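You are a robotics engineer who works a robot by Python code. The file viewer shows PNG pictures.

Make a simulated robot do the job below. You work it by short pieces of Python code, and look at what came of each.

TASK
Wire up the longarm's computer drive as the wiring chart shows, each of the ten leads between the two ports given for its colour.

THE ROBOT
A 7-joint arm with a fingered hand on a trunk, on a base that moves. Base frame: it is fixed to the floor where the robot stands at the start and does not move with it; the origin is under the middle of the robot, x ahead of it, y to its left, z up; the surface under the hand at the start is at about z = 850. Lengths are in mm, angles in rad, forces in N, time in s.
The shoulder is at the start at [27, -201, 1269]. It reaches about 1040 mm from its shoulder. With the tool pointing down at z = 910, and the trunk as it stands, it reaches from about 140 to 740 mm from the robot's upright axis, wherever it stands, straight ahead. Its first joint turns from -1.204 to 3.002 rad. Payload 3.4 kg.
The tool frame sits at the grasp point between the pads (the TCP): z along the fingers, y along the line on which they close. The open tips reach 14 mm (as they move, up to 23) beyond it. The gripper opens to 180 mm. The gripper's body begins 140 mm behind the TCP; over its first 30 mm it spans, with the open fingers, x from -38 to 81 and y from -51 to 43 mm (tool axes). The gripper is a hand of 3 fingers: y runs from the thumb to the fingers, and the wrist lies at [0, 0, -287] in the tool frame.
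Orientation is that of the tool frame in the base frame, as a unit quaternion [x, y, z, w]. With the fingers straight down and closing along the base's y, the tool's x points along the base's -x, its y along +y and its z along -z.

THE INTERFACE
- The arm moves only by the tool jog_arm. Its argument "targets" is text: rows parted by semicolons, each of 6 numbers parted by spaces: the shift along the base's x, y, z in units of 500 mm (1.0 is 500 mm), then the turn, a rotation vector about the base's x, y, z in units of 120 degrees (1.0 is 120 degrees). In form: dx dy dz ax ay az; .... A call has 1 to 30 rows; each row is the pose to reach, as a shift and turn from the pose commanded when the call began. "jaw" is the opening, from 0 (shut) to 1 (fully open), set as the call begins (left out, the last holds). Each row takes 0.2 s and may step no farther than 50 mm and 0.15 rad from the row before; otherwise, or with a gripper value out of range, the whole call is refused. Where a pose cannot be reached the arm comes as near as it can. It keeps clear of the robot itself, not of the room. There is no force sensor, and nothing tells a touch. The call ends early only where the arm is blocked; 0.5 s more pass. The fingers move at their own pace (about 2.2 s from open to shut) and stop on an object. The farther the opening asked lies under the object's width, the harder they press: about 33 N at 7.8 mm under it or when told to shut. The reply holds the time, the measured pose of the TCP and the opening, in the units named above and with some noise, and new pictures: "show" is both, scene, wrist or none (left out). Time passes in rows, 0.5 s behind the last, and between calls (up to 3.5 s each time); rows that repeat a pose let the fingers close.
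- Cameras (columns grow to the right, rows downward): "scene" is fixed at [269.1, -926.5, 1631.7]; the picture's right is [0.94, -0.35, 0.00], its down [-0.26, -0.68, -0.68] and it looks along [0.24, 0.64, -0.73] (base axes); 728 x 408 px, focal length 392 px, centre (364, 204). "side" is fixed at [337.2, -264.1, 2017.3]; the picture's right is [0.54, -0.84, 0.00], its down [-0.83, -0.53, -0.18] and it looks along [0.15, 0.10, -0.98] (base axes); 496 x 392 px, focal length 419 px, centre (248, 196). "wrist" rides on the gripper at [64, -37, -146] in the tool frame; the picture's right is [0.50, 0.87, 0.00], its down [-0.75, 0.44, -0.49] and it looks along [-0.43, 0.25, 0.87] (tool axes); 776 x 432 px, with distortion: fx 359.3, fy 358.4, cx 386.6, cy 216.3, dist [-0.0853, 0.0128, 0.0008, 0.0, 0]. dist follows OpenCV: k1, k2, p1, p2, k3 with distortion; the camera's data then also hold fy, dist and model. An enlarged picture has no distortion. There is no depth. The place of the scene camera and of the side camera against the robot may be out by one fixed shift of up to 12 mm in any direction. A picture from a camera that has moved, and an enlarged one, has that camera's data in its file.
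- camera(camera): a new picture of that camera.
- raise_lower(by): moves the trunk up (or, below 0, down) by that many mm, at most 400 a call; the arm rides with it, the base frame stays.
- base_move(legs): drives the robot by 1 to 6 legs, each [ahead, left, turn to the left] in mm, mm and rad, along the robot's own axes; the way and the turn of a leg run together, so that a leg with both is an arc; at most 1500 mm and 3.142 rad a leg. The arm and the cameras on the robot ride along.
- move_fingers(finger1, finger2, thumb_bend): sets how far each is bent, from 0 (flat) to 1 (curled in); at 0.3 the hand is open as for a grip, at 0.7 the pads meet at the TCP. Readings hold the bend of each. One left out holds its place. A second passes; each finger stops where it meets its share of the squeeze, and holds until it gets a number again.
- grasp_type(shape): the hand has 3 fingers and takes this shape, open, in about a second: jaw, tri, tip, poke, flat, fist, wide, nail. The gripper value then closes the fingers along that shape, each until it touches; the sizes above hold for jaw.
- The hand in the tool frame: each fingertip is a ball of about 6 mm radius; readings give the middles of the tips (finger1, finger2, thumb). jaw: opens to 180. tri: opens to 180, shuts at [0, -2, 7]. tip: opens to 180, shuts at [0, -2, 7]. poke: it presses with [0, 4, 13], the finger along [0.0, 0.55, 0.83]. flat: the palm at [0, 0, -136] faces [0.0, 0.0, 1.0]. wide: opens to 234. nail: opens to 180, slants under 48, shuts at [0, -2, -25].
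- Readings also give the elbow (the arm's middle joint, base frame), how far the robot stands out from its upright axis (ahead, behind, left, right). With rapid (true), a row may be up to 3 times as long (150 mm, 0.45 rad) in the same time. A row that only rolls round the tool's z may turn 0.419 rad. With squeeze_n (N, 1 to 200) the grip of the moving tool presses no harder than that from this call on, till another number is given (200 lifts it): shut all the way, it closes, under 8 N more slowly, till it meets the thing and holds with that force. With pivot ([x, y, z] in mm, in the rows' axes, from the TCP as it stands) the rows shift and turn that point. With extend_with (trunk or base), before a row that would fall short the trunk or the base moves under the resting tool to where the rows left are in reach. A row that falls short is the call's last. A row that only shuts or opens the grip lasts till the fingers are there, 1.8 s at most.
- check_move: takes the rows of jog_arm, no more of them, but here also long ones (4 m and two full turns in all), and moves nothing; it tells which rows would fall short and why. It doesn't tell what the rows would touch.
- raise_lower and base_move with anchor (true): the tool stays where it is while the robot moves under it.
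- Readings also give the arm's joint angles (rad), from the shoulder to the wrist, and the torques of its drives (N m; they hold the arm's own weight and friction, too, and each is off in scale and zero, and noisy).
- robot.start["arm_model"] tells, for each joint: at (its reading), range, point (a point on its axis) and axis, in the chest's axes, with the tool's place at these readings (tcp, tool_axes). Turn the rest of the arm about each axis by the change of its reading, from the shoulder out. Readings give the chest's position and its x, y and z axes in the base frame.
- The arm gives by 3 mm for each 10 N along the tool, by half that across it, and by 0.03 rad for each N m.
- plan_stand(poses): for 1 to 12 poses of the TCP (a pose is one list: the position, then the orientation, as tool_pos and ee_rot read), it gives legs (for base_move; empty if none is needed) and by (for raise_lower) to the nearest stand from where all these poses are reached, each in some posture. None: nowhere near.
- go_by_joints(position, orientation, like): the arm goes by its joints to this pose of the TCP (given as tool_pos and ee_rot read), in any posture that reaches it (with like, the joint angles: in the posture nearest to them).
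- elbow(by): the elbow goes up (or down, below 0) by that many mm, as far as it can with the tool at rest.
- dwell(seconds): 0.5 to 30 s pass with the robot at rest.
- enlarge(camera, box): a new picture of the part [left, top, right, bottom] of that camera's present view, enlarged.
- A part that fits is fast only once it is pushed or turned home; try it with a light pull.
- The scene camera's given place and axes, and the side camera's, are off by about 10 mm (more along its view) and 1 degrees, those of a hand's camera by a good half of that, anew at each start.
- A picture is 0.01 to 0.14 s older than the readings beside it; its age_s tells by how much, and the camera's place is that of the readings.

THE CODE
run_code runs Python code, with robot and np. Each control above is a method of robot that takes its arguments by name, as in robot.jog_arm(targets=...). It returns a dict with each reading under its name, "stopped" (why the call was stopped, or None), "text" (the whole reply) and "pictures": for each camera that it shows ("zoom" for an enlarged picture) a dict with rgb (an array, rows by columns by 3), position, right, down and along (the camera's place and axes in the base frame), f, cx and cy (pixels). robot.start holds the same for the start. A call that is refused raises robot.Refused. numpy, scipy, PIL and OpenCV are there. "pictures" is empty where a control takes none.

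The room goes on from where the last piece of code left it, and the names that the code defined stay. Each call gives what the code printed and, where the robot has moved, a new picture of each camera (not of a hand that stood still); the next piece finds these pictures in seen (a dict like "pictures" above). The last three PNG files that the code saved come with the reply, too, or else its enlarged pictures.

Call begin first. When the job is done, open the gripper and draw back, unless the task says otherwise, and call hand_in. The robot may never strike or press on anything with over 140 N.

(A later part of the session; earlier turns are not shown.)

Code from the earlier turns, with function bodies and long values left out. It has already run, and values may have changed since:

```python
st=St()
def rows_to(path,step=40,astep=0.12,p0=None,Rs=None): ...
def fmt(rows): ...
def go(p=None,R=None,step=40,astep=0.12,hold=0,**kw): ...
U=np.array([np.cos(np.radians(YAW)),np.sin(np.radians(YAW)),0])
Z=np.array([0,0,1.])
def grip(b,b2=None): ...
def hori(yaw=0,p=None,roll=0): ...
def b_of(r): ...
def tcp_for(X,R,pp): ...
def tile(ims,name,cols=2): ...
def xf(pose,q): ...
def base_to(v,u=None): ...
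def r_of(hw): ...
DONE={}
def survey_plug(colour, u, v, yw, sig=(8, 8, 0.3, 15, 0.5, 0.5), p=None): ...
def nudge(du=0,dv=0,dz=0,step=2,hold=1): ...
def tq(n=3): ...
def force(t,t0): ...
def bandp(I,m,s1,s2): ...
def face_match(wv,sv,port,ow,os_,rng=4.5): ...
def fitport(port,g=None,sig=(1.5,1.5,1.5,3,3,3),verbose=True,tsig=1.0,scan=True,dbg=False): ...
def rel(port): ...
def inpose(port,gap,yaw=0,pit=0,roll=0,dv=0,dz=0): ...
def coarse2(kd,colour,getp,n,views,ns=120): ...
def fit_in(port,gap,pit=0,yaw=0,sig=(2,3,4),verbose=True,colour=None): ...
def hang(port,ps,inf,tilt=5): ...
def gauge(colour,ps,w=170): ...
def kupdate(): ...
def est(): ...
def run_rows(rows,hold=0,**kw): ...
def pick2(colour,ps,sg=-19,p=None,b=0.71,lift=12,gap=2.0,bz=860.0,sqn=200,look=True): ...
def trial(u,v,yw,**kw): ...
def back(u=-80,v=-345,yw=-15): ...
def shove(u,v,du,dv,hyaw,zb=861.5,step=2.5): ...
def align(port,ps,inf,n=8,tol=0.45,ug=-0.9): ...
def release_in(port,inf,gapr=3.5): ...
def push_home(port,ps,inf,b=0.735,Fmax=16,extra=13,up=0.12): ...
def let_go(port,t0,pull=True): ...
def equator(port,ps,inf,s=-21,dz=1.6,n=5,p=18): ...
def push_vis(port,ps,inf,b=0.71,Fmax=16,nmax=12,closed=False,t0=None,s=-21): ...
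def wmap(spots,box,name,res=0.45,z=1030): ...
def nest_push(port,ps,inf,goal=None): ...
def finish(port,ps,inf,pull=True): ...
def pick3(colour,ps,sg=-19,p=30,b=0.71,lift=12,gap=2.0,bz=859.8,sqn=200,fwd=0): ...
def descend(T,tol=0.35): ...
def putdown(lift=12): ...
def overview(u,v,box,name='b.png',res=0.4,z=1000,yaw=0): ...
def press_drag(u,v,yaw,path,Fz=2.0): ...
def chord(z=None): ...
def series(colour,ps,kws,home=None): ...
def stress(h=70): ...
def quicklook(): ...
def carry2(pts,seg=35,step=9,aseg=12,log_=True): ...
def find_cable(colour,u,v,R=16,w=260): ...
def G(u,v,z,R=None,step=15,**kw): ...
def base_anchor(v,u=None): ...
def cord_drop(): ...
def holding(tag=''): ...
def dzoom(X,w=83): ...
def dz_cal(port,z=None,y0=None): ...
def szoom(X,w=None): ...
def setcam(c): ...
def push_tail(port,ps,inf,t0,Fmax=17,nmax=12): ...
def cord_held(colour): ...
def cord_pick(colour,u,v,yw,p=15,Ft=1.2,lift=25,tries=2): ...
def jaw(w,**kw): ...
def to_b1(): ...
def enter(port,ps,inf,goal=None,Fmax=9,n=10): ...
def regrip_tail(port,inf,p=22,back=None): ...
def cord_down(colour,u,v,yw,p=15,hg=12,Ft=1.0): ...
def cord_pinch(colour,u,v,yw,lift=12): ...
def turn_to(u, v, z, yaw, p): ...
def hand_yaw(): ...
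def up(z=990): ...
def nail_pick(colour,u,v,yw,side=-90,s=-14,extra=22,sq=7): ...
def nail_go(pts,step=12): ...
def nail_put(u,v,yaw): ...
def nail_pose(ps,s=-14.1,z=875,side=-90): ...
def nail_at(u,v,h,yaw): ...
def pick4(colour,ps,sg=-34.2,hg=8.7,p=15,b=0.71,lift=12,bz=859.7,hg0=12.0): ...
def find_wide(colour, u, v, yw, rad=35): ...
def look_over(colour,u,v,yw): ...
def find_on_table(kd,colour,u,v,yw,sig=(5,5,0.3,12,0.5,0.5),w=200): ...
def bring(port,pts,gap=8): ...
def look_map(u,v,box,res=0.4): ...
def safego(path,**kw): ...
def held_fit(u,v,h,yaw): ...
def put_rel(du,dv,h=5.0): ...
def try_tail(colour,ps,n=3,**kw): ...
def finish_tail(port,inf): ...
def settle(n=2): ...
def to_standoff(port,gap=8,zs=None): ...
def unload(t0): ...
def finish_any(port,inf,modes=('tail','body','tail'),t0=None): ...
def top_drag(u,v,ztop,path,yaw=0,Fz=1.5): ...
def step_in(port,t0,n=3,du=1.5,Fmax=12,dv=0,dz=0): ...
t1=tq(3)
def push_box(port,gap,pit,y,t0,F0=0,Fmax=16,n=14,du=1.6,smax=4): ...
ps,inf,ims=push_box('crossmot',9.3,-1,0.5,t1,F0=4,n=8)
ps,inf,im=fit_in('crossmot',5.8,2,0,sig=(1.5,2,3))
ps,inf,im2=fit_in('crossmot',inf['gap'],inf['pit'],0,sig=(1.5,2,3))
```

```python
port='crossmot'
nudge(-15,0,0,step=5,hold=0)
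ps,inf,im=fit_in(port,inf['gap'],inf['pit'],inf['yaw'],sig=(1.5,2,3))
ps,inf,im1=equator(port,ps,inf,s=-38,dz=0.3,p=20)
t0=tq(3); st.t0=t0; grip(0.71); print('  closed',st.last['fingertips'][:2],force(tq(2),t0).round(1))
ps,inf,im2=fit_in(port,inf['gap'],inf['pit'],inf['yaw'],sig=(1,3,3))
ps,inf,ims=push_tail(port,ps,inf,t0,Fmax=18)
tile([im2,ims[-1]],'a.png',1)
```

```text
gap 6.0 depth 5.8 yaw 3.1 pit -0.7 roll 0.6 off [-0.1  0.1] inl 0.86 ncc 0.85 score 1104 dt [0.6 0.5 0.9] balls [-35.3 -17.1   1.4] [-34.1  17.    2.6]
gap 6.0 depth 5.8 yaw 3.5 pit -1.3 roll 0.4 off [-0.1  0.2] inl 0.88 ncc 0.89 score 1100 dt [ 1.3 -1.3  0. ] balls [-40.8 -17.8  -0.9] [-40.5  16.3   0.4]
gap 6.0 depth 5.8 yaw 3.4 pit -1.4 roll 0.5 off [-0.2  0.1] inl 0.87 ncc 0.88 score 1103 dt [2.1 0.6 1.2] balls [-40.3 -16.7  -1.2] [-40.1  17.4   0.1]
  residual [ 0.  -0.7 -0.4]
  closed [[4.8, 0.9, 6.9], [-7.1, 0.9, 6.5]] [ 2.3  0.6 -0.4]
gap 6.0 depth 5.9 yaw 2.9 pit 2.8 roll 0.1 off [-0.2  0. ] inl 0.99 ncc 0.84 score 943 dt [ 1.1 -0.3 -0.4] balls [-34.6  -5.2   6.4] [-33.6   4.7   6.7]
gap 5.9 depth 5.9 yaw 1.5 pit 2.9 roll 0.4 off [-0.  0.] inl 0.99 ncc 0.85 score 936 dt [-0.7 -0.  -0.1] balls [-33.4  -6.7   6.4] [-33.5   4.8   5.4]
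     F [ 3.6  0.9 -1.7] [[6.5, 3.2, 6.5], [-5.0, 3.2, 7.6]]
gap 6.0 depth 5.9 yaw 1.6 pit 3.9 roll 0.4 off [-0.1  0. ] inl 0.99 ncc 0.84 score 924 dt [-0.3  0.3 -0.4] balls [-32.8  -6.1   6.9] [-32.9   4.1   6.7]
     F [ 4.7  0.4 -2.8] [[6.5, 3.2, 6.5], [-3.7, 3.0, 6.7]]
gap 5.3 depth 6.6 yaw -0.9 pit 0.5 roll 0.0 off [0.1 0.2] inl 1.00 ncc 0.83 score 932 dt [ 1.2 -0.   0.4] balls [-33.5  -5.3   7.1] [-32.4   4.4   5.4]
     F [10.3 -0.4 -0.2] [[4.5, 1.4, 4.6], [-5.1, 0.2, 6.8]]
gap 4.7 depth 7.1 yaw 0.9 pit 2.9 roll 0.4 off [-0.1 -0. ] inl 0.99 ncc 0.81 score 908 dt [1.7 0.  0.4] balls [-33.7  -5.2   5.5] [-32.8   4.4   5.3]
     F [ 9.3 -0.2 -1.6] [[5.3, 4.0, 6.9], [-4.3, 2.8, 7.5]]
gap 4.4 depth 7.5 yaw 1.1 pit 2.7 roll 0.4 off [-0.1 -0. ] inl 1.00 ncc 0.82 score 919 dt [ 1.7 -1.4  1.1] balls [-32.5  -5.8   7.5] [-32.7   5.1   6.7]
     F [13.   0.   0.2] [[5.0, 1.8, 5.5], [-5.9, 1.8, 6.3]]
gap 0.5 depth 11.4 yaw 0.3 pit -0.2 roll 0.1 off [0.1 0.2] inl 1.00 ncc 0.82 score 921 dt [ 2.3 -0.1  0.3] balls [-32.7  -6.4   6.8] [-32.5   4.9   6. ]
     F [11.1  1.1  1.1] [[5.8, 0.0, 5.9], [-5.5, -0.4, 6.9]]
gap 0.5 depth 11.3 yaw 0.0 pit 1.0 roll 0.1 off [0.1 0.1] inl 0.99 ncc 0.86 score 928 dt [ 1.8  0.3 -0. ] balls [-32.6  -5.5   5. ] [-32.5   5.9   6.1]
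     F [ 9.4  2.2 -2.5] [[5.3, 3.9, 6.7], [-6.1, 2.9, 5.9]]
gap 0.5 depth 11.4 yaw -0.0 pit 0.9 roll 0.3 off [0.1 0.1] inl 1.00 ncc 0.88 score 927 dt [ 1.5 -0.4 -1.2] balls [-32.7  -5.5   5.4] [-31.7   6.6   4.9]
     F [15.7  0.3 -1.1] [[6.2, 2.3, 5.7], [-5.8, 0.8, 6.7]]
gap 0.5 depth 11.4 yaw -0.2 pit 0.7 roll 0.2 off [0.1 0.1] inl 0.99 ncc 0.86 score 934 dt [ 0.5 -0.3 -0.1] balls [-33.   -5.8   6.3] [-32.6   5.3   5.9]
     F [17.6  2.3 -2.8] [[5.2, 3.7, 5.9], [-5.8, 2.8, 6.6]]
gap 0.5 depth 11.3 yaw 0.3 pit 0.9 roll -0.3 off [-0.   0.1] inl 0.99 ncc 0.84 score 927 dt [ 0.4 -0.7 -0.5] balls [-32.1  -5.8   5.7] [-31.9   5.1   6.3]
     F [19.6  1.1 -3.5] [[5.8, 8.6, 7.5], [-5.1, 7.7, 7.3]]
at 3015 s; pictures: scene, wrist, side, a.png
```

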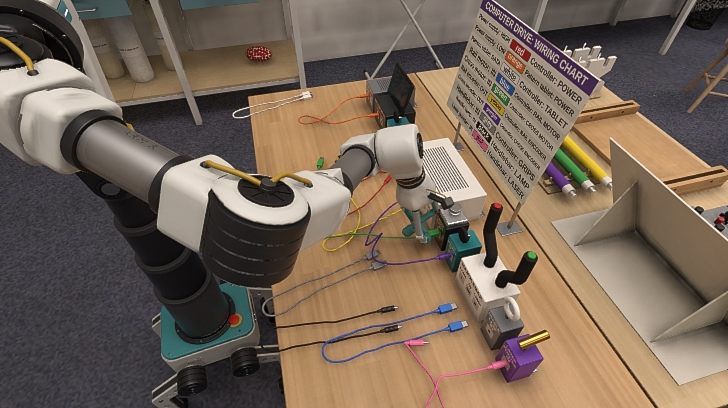

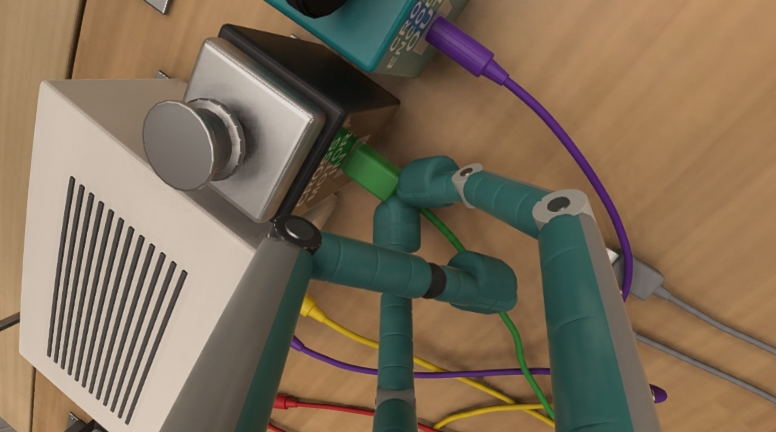

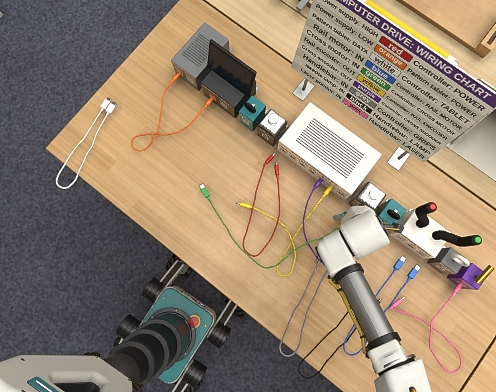

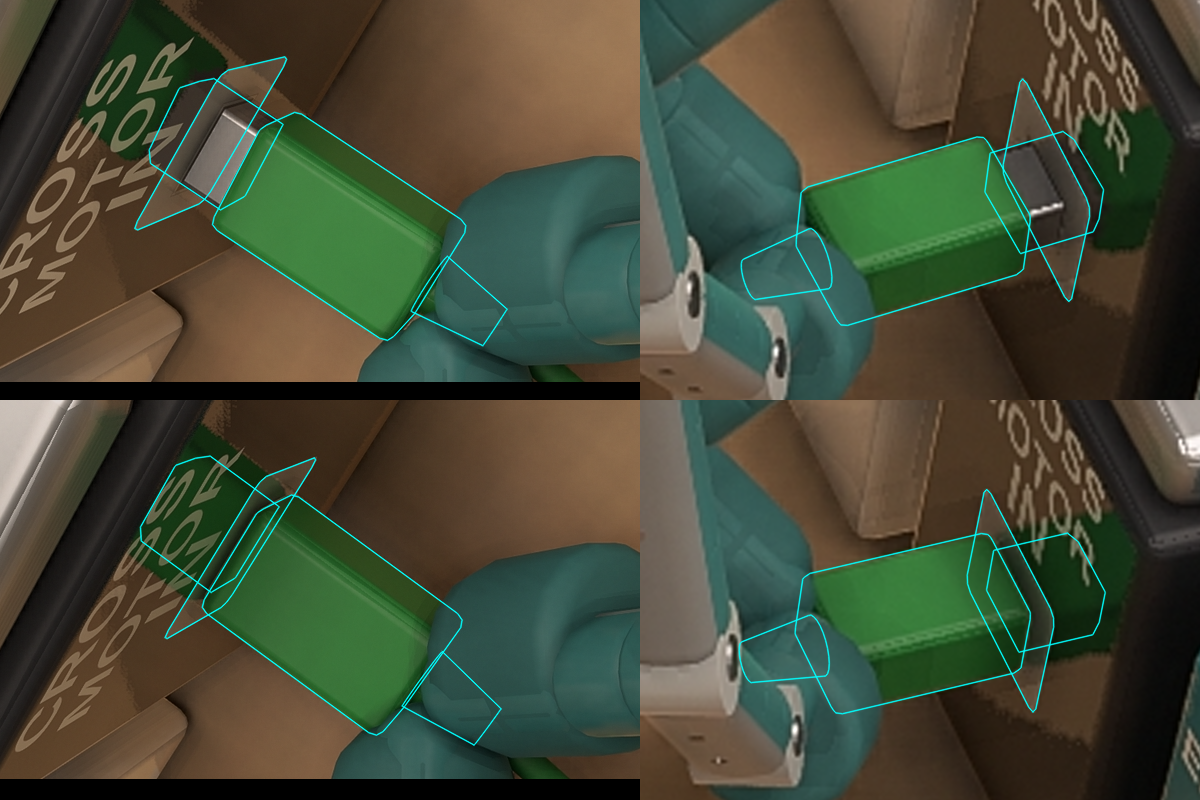

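```python
ps,inf,im=let_go(port,t0,pull=False); DONE[port]='green'
tile([im],'a.png',1)
go(st.p+Z*40-U*30,step=15)
print(DONE)
```

```text
pull [ 3.8 -0.   2.6]
gap 0.5 depth 11.3 yaw 0.1 pit -1.9 roll -0.5 off [0.2 0.2] inl 0.89 ncc 0.93 score 1170 dt [ 0.2 -0.6  0.2] balls [-68.8 -15.2  22.1] [-67.3  19.5  22.2]
{'c_crossenc': 'purple', 'c_railenc': 'yellow', 'laser': 'pink', 'ps_low': 'orange', 'tab_power': 'orange', 'crossenc': 'purple', 'crossmot': 'green'}
at 3027 s; pictures: scene, wrist, side, a.png
```

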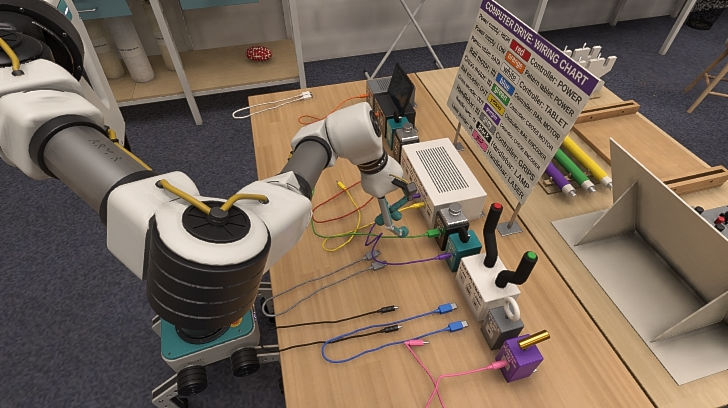

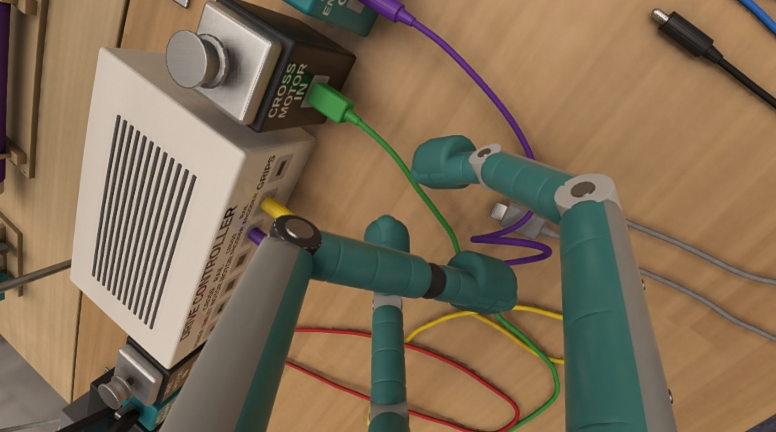

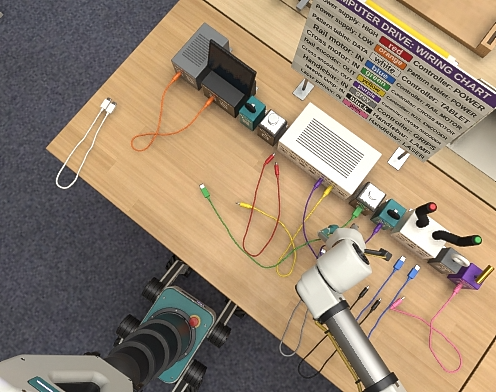

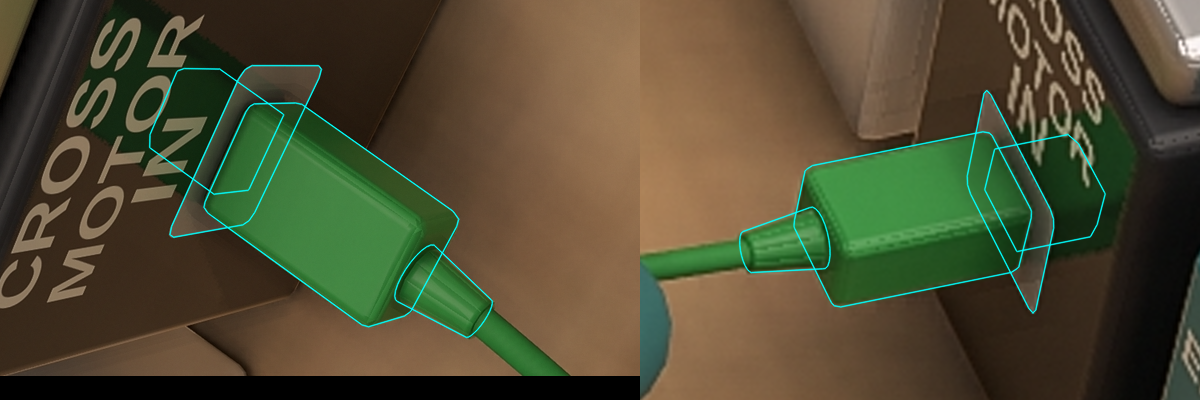

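```python
up(); base_to(-30,-720); st.kb=None
overview(-170,-170,(20,-420,60,-480),z=1040,res=0.5)
```

```text
base None [-28.2, 48.6, -0.012] (array([-714.12,  -22.42]), -0.012) tool [-124.23 -258.82  984.1 ]
at 3038 s; pictures: scene, wrist, side, b.png
```

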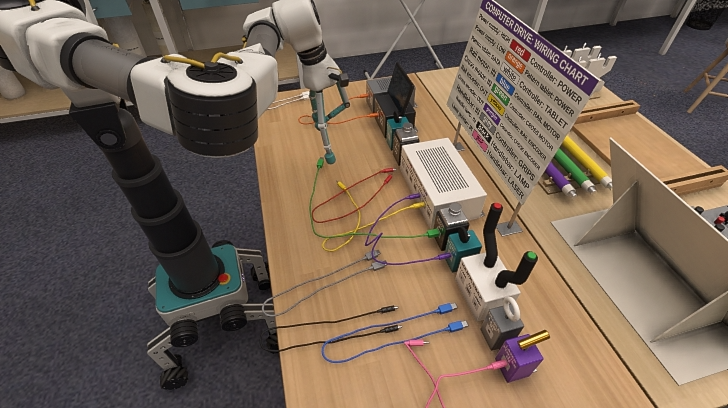

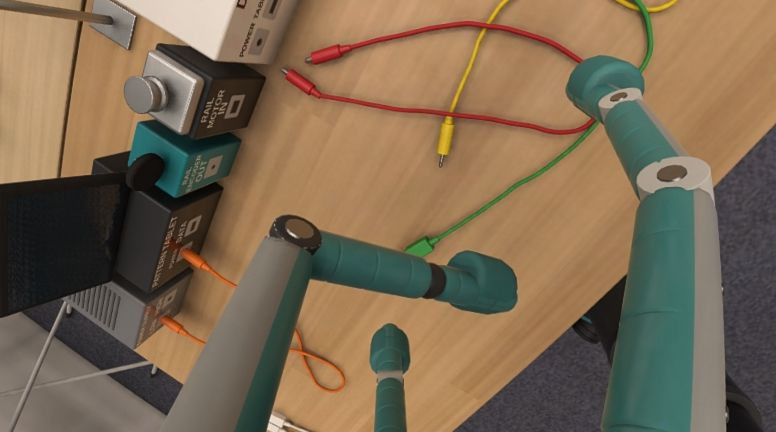

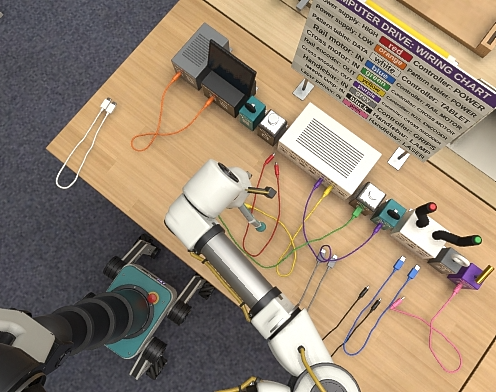

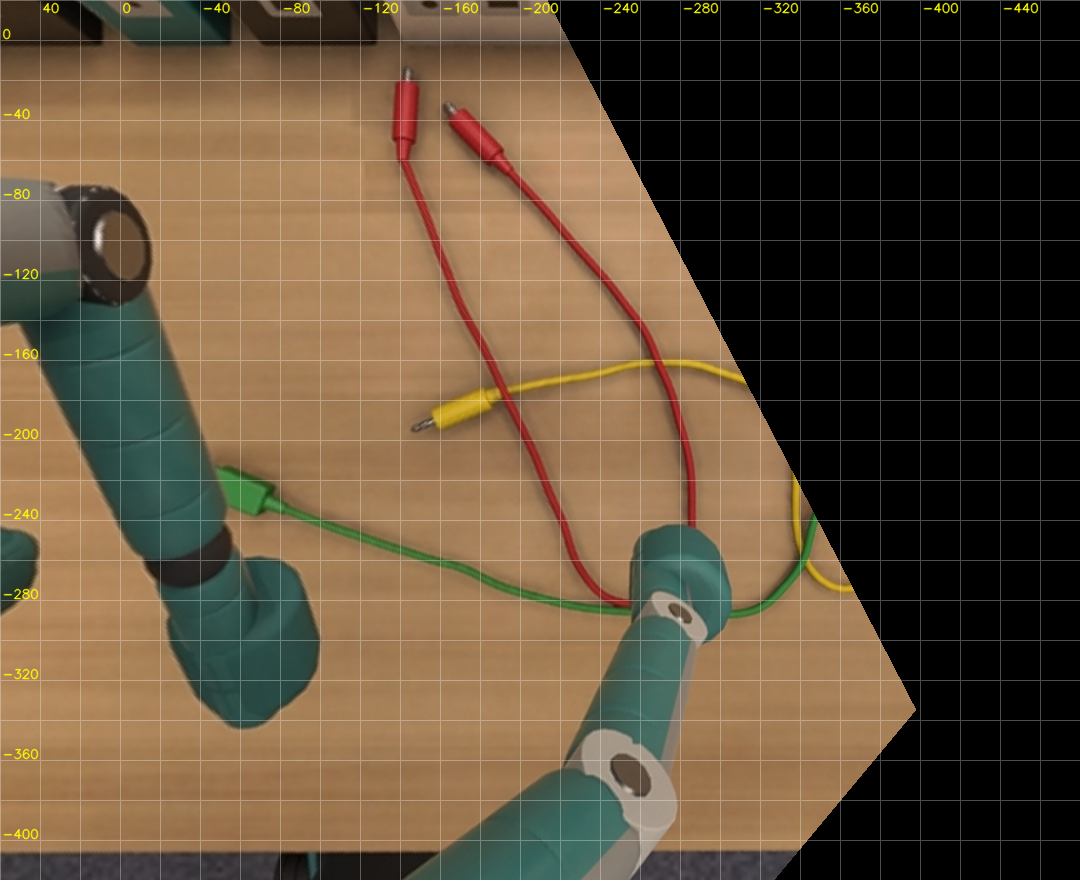

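```python
ps,top=survey_plug('red',-37,-169,45,sig=(6,6,.3,12,.5,.5),p=15)
tile([top],'a.png',1); print(np.round(st.last['joint angles'],2))
```

```text
red at [ -38.2 -168.2  856.3] yaw 44.0 inl 0.80 score 365
  blocked area left/right mm2 [0.0, 0.0]
[ 1.38  0.8  -1.77  1.62  1.35 -0.99 -2.95]
at 3042 s; pictures: scene, wrist, side, a.png
```

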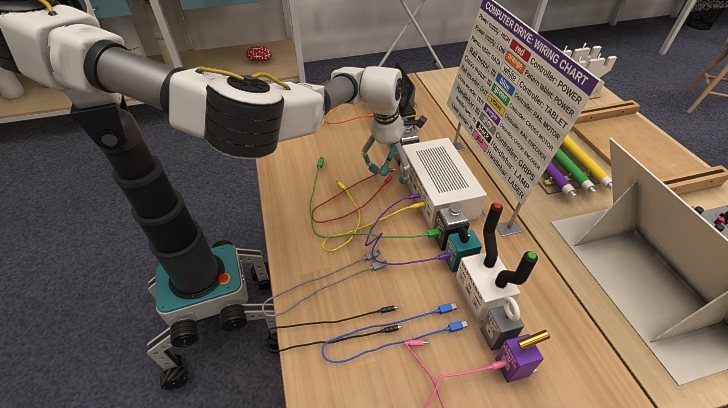

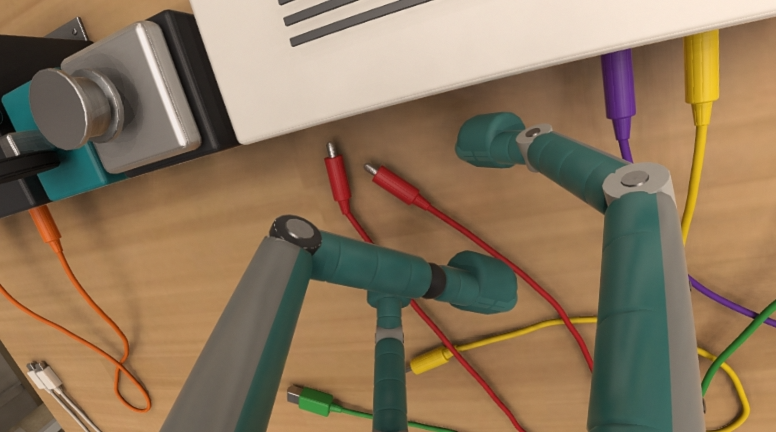

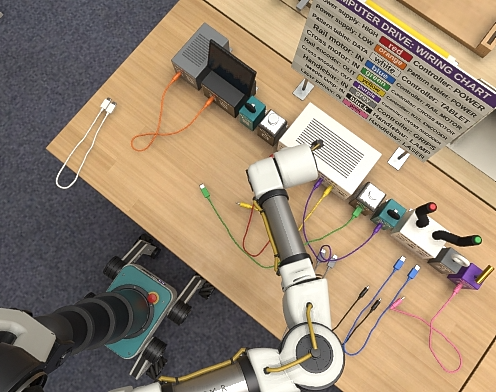

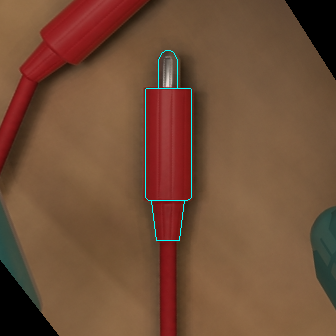

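```python
print([ (j.get('range')) for j in robot.start['arm_model']['joints']] if 'joints' in robot.start['arm_model'] else robot.start['arm_model'])
X=xf(ps,[-34.5,0,0]);X[2]=859.4;R=hori(44,15);T=tcp_for(X,R,np.array([0,5,7.1]))
print(robot.check_move(targets=fmt(rows_to([(T,R)],150,0.45)))['text'][:400])
```

```text
{'at': [1.74952, 0.20019, -1.14319, 1.64689, 1.77325, -2.01062, -0.04695], 'range': [[-1.15192, 2.96706], [-0.40143, 2.56563], [-2.56563, 2.56563], [0.03491, 2.51327], [-2.86234, 2.86234], [-2.00713, 2.00713], [-3.00197, 3.00197]], 'point': [[15.7, -123.3, 0.8], [15.7, -198.3, 0.9], [127.0, -221.2, 21.5], [389.9, -246.0, 83.5], [424.3, -147.3, 138.4], [497.7, 68.2, 242.8], [499.3, 68.1, 187.8]], 'axis': [[-0.0001, -1.0, 0.0021], [0.1811, -0.0021, -0.9835], [0.9638, -0.1986, 0.1779], [-0.246, -0.4046, 0.8808], [0.0294, 0.9052, 0.424], [0.9985, -0.0462, 0.0293], [0.0291, -0.0032, -0.9996]], 'slides': [False, False, False, False, False, False, False], 'tcp': [506.1, 67.3, -44.3], 'tool_axes': [[-0.9996, -0.0007, -0.0291], [-0.0006, 1.0, -0.0032], [0.0291, -0.0032, -0.9996]]}
every row is in reach
fingertips at the last pose, as now bent (base frame): [[613.0, -216.0, 857.0], [566.0, -158.0, 856.0], [557.0, -213.0, 892.0]]
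at 3042 s; pictures: scene, wrist, side
```

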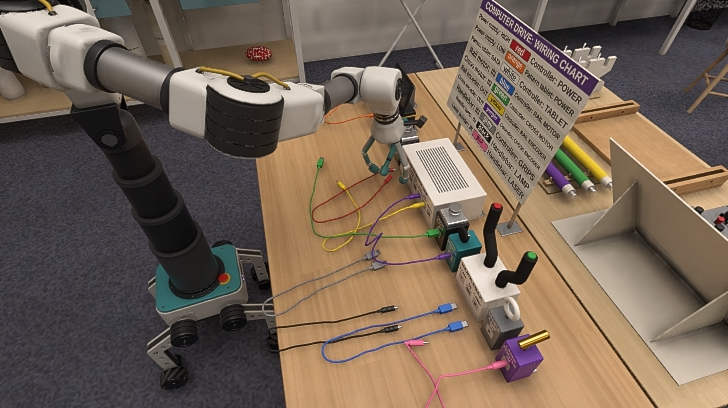

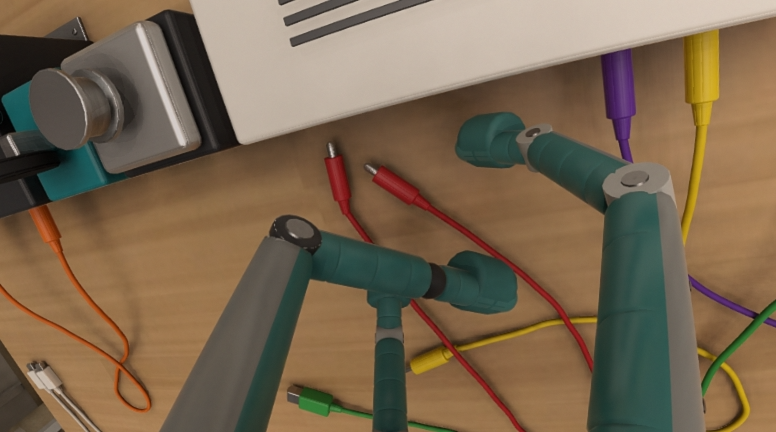

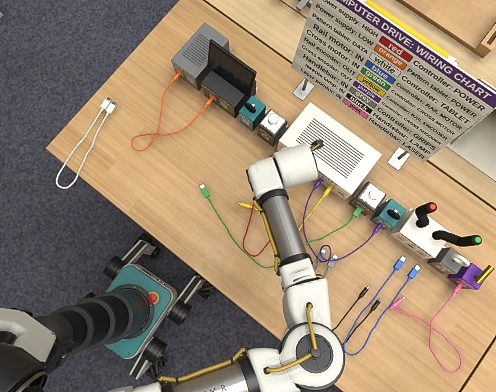

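```python
ps,ims=try_tail('red',ps,n=2,p=15,bz=859.4,sg=-34.5)
tile(st.dbg+ims,'a.png',2)
```

```text
red at [ -39.6 -167.1  856.1] yaw 44.0 inl 0.74 score 368
err [-0.8 -0.3 -0.3] bz 859.1 F [-0.4 -0.2  0.4] closed [[5.0, 1.4, 6.5], [-5.4, 1.2, 5.8]] lifted [[6.0, 0.6, 7.4], [-4.3, 1.9, 6.3]]
plug [ -37.5 -163.6  864.6] ypr [46.8 -1.9  0. ] inl 0.82 balls [-35.4  -5.1   5. ] [-36.4   5.2   5.6]
frac 0.91 relyaw 3.0
at 3062 s; pictures: scene, wrist, side, a.png
```

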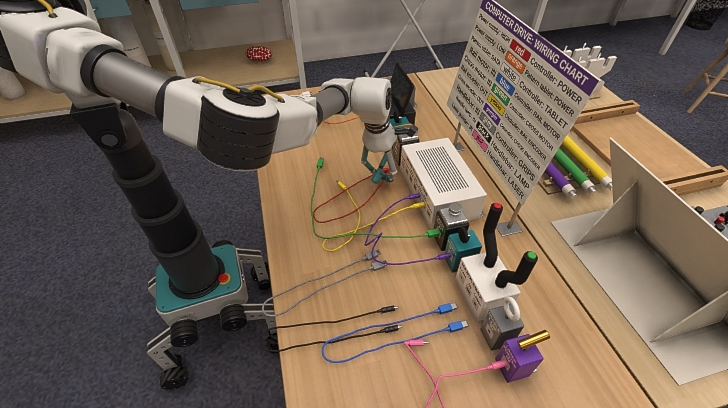

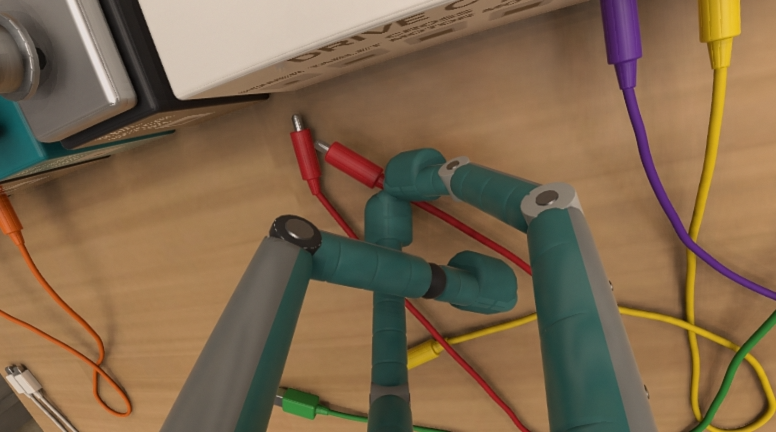

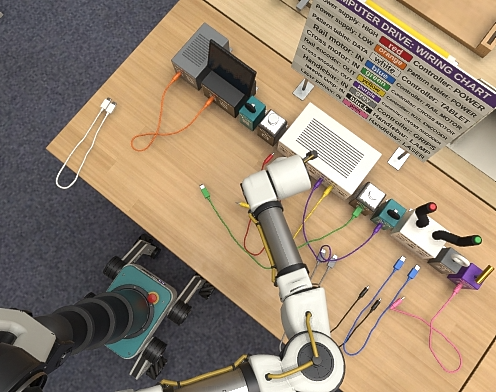

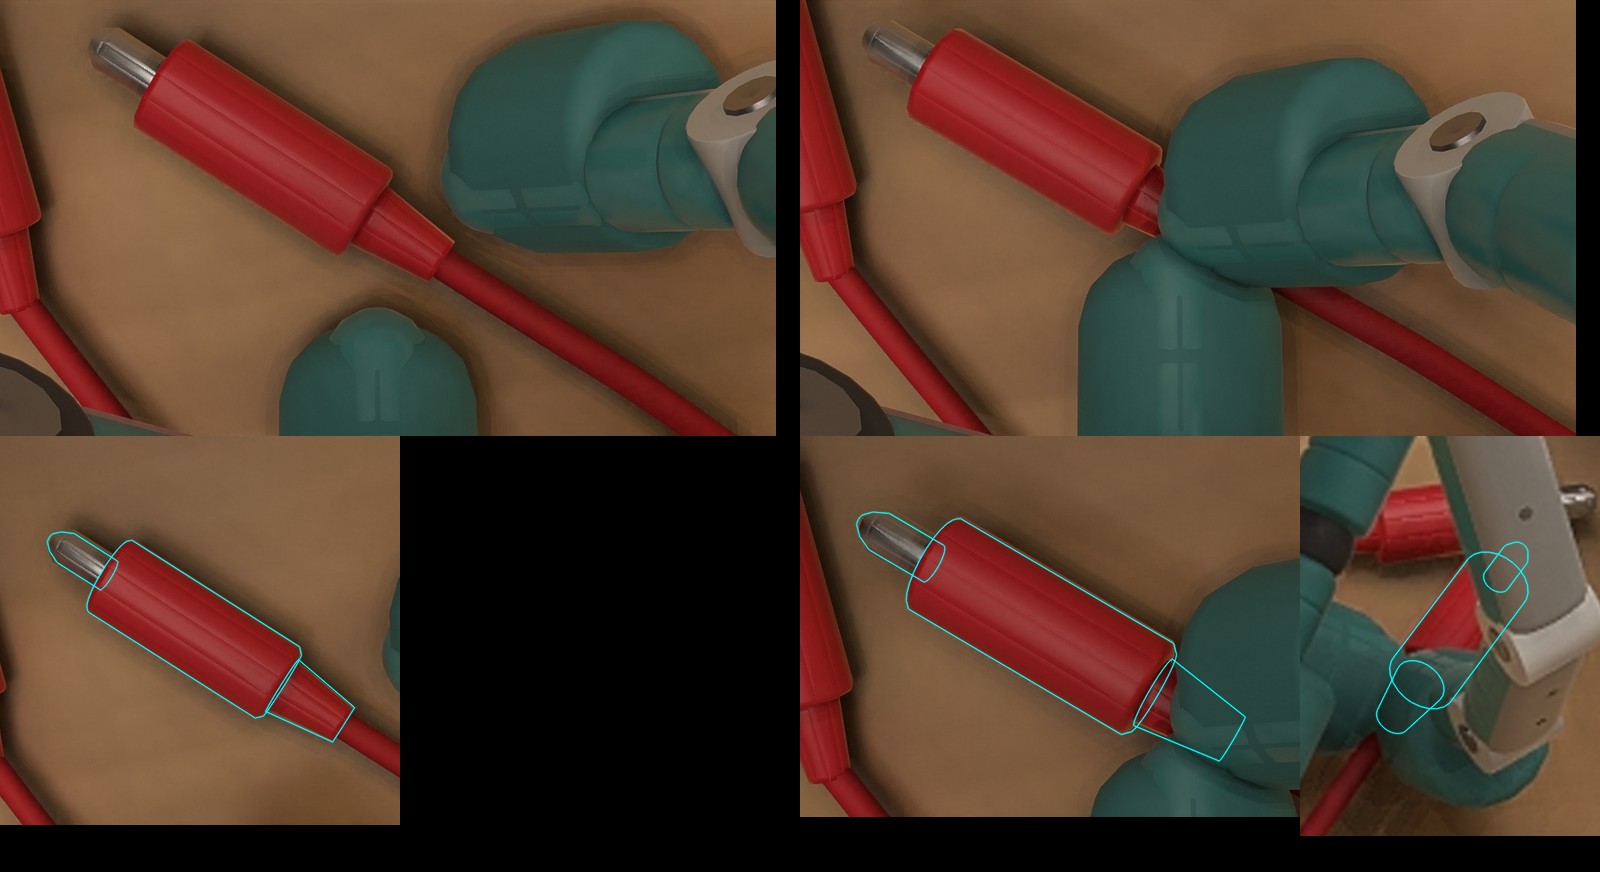

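```python
port='c_power'
ps,inf,ims=bring(port,[(-42,-162,888,30)])
tile(ims,'a.png',1)
```

```text
LOST near [ -52. -153.  890.] frac 0.00
Traceback (most recent call last):
  File "code249", line 2, in <module>
    ps,inf,ims=bring(port,[(-42,-162,888,30)])
               ~~~~~^^^^^^^^^^^^^^^^^^^^^^^^^^
  File "code211", line 2, in bring
    quicklook(); carry2(pts+[(-50,PORT[port],889,0)],seg=45,step=12,aseg=18)
                 ~~~~~~^^^^^^^^^^^^^^^^^^^^^^^^^^^^^^^^^^^^^^^^^^^^^^^^^^^^^
  File "code140", line 15, in carry2
    go(W(*q)-R.apply(st.H[0]),R,step=step,astep=0.05); o.append(round(quicklook(),1))
                                                                      ~~~~~~~~~^^
  File "code140", line 5, in quicklook
    if fr<0.55: print('LOST near',UVZ(g[0]).round(0),'frac %.2f'%fr); raise Stop('grip')
                                                                      ^^^^^^^^^^^^^^^^^^
Stop: grip
at 3067 s; pictures: scene, wrist, side, 5047_zoom.png, 5049_zoom.png, 5051_zoom.png
```

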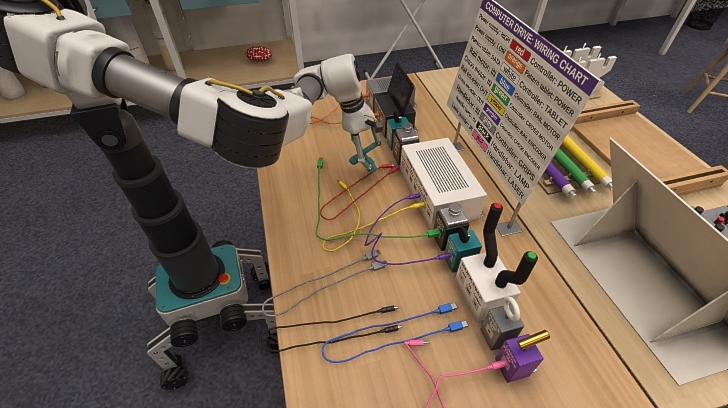

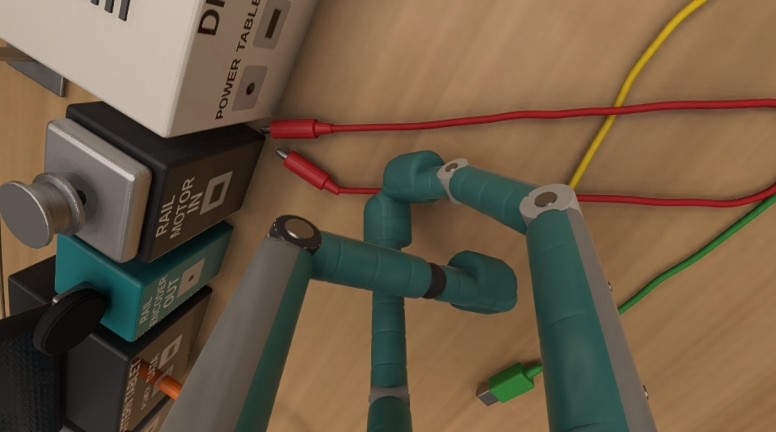

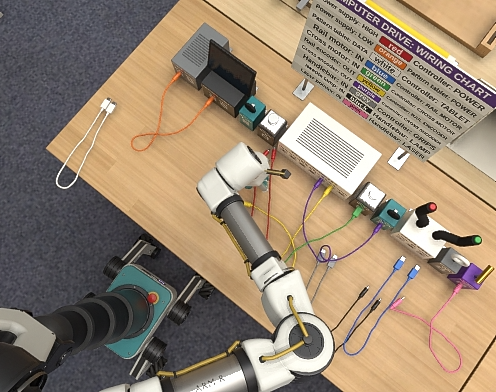

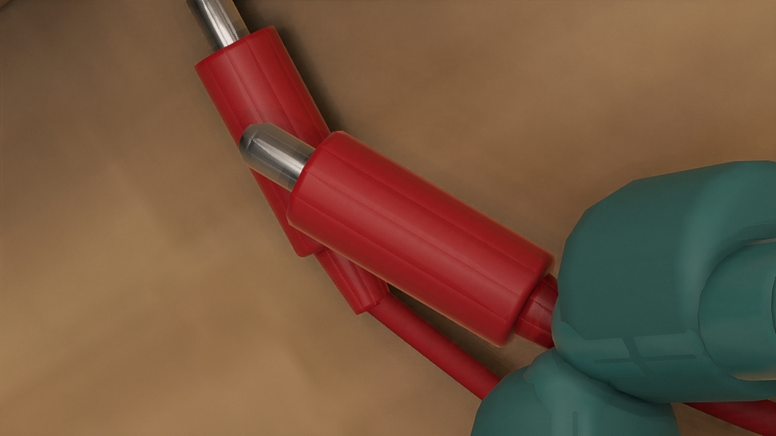

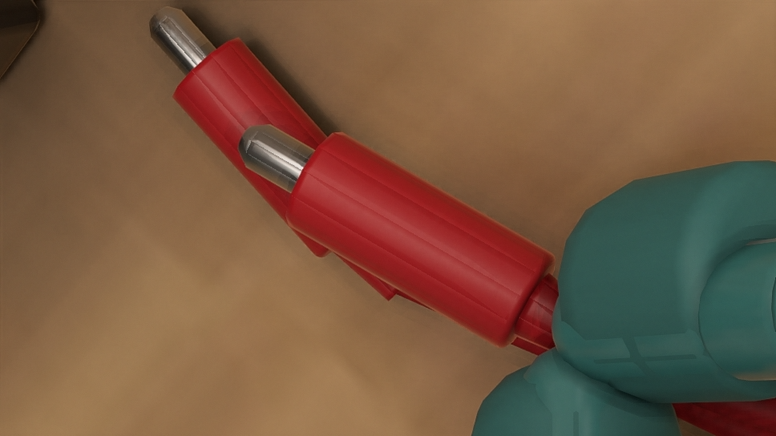

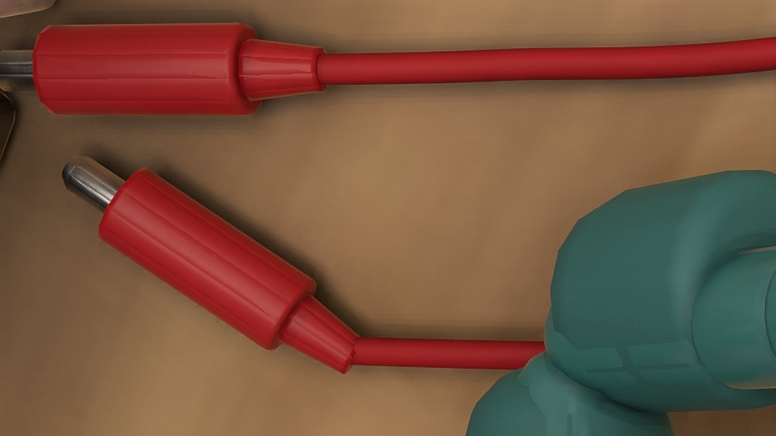

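```python
grip(b_of(30)); up(970)
base_to(-190,-714); st.kb=None
turn_to(-235,-60,960,40,18)
u,v,yw=look_over('green',-220,-48,70)
print(u,v,yw,np.round(st.last['joint angles'],2),st.last['elbow'])
```

```text
base None [-41.7, -113.3, -0.004] (array([-711.48, -184.86]), -0.004) tool [ -81.17 -298.54  973.5 ]
blobs [[2.0, -222.0, -48.0, 75.0]]
-222.38958469926578 -48.38006643919305 74.53424210892112 [ 1.34  0.46 -1.78  2.11  0.94 -1.28 -1.98] [323.2, -456.1, 1284.5]
at 3078 s; pictures: scene, wrist, side, 5061_zoom.png
```

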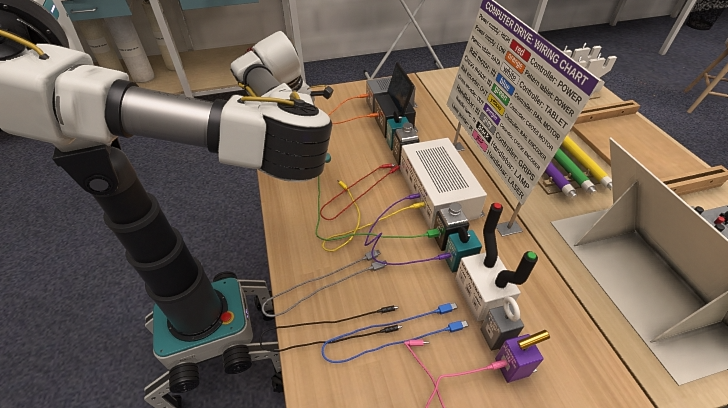

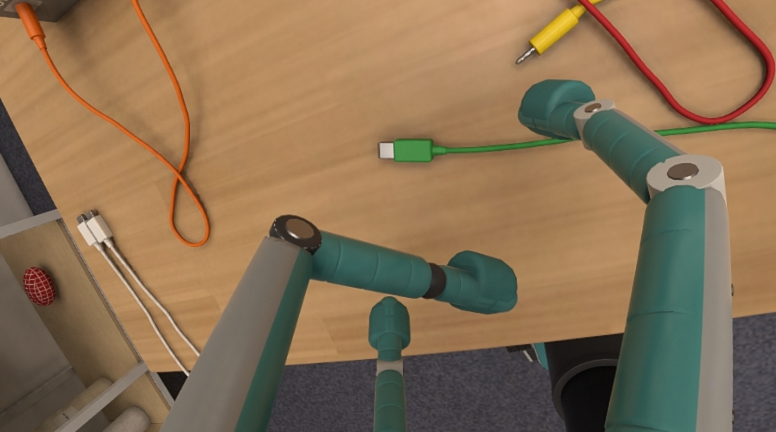

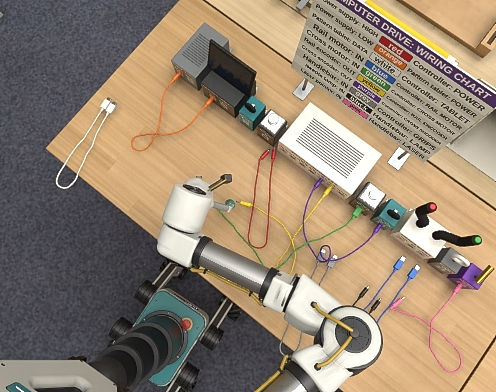

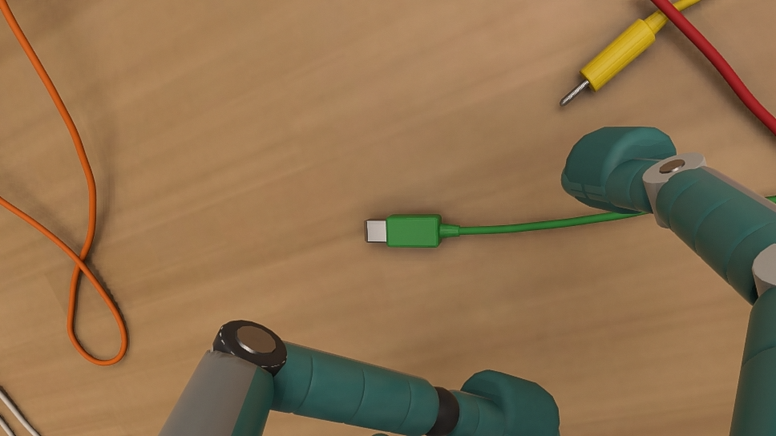

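```python
ps,top=survey_plug('green',u,v,yw,sig=(4,4,.3,8,.5,.5),p=18); print(np.round(st.last['joint angles'],2))
ps,ims=pick3('green',ps,sg=-18,p=18,b=0.71,bz=860.0)
tile(st.dbg+ims,'a.png',2)
```

```text
green at [-220.7  -48.4  856.5] yaw 73.1 inl 0.85 score 558
  blocked area left/right mm2 [0.0, 0.0]
[ 1.34  0.51 -1.85  1.96  1.13 -1.   -2.79]
green at [-221.9  -48.1  856.3] yaw 73.5 inl 0.81 score 502
err [ 0.5 -0.3 -0.2] rise 0.7 closed [[10.9, 5.2, 8.8], [-11.9, 6.2, 8.7]] lifted [[11.5, 6.6, 9.0], [-12.1, 12.0, 10.6]]
plug [-238.5  -52.9  867.7] ypr [60.3 -9.5 -0.9] inl 0.57 balls [ -2.1 -27.1   3.4] [-11.5  -5.1  -0.7]
frac 0.00 relyaw -13.2
at 3094 s; pictures: scene, wrist, side, a.png
```

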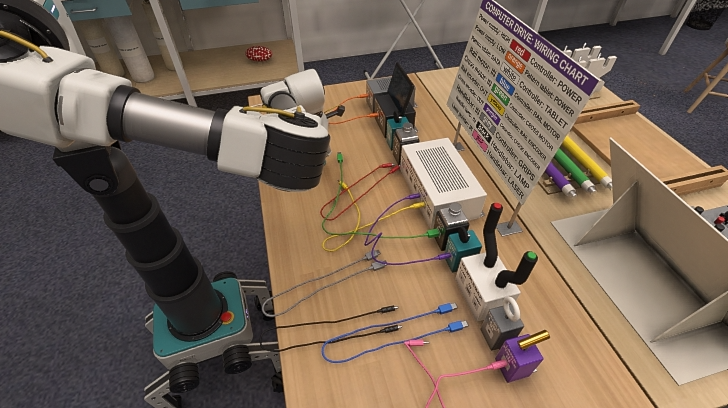

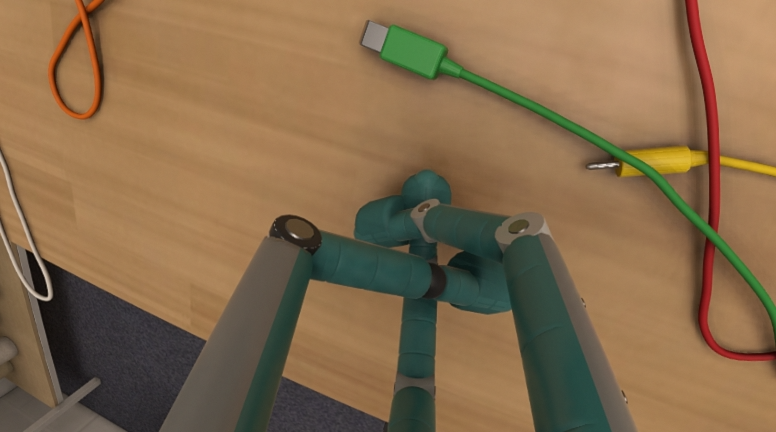

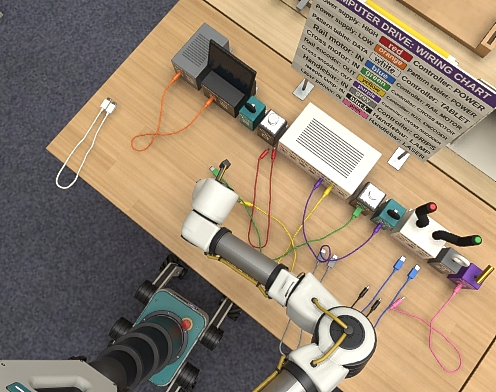

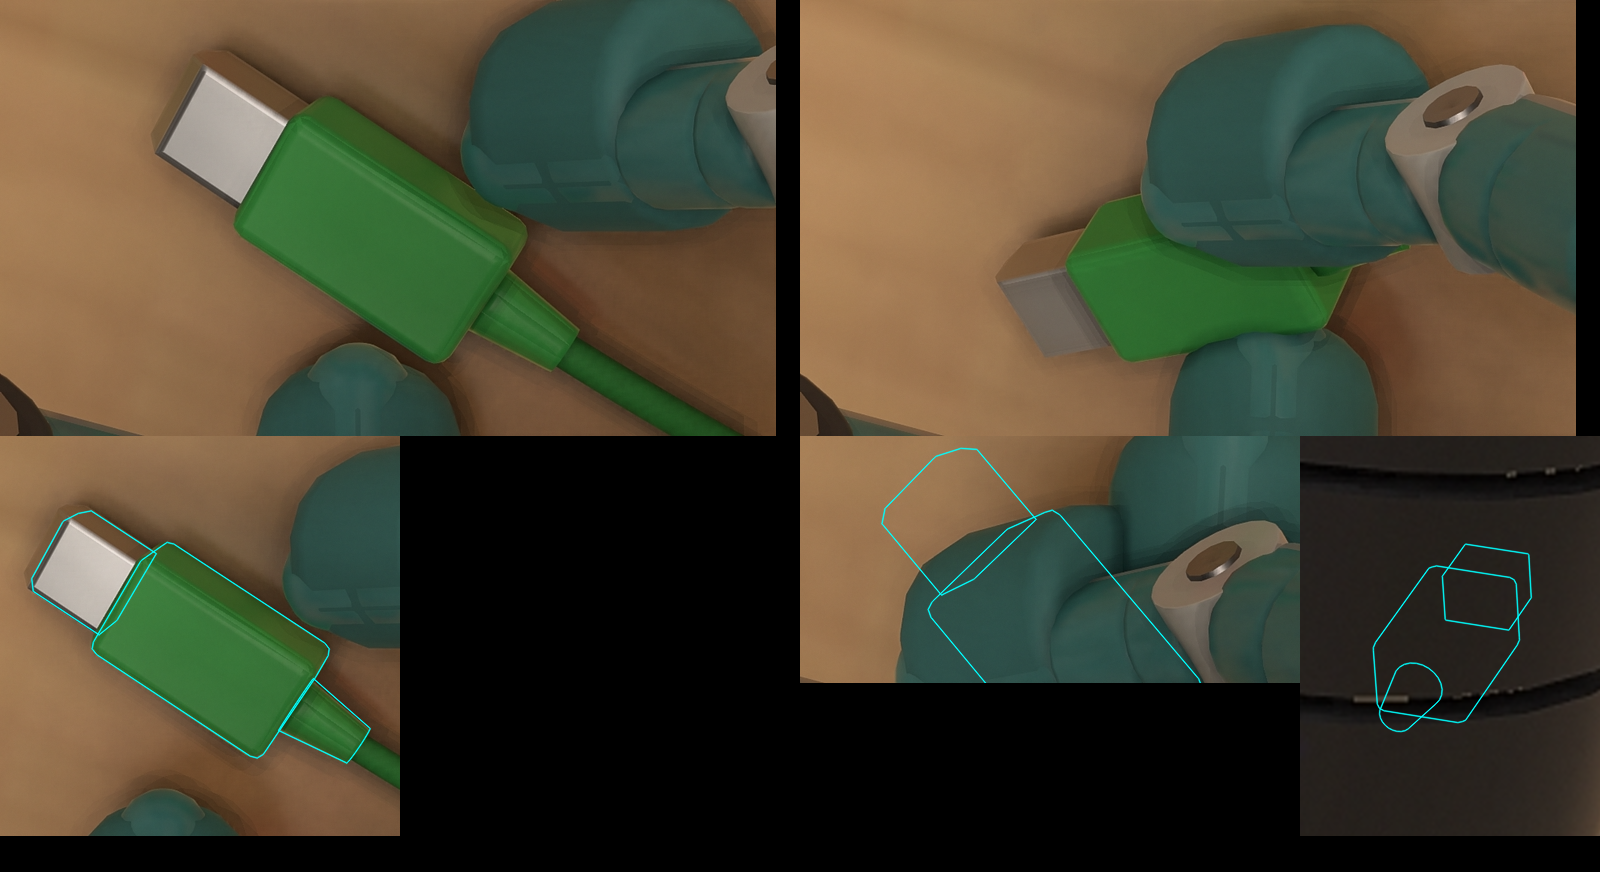

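```python
grip(b_of(30)); go(st.p+Z*55,step=15); 
go(st.p+U*55,step=15)
u,v,yw=look_over('green',-160,-45,80)
ps,top=survey_plug('green',u,v,yw,sig=(4,4,.3,8,.5,.5),p=18); print(np.round(st.last['joint angles'],2))
tile([top],'a.png',1)
```

```text
blobs [[8.0, -161.0, -37.0, 83.0]]
NOT IN REACH: would fall short: row 1, 2 (row 1: joint 7 at its end (1 is at the shoulder); short by 9.0 mm and 0.07 rad; another posture of the arm reaches the last pose; with extend_with the robot looks for a place from which the rows are in reach)
fingertips at the last pose, as now bent (base frame): [[584.0,
Traceback (most recent call last):
  File "code252", line 4, in <module>
    ps,top=survey_plug('green',u,v,yw,sig=(4,4,.3,8,.5,.5),p=18); print(np.round(st.last['joint angles'],2))
           ~~~~~~~~~~~^^^^^^^^^^^^^^^^^^^^^^^^^^^^^^^^^^^^^^^^^^
  File "code66", line 11, in survey_plug
    safego(path); grip(b_of(42))
    ~~~~~~^^^^^^
  File "code221", line 10, in safego
    reach_ok(rows_to(part,150,0.45)[:30]); r=gopath(part,**kw)
    ~~~~~~~~^^^^^^^^^^^^^^^^^^^^^^^^^^^^^
  File "code41", line 6, in reach_ok
    if not t.startswith('every'): print('NOT IN REACH:',t[:300]); raise Stop('reach')
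                                                                  ^^^^^^^^^^^^^^^^^^^
Stop: reach
at 3100 s; pictures: scene, wrist, side, 5098_zoom.png
```

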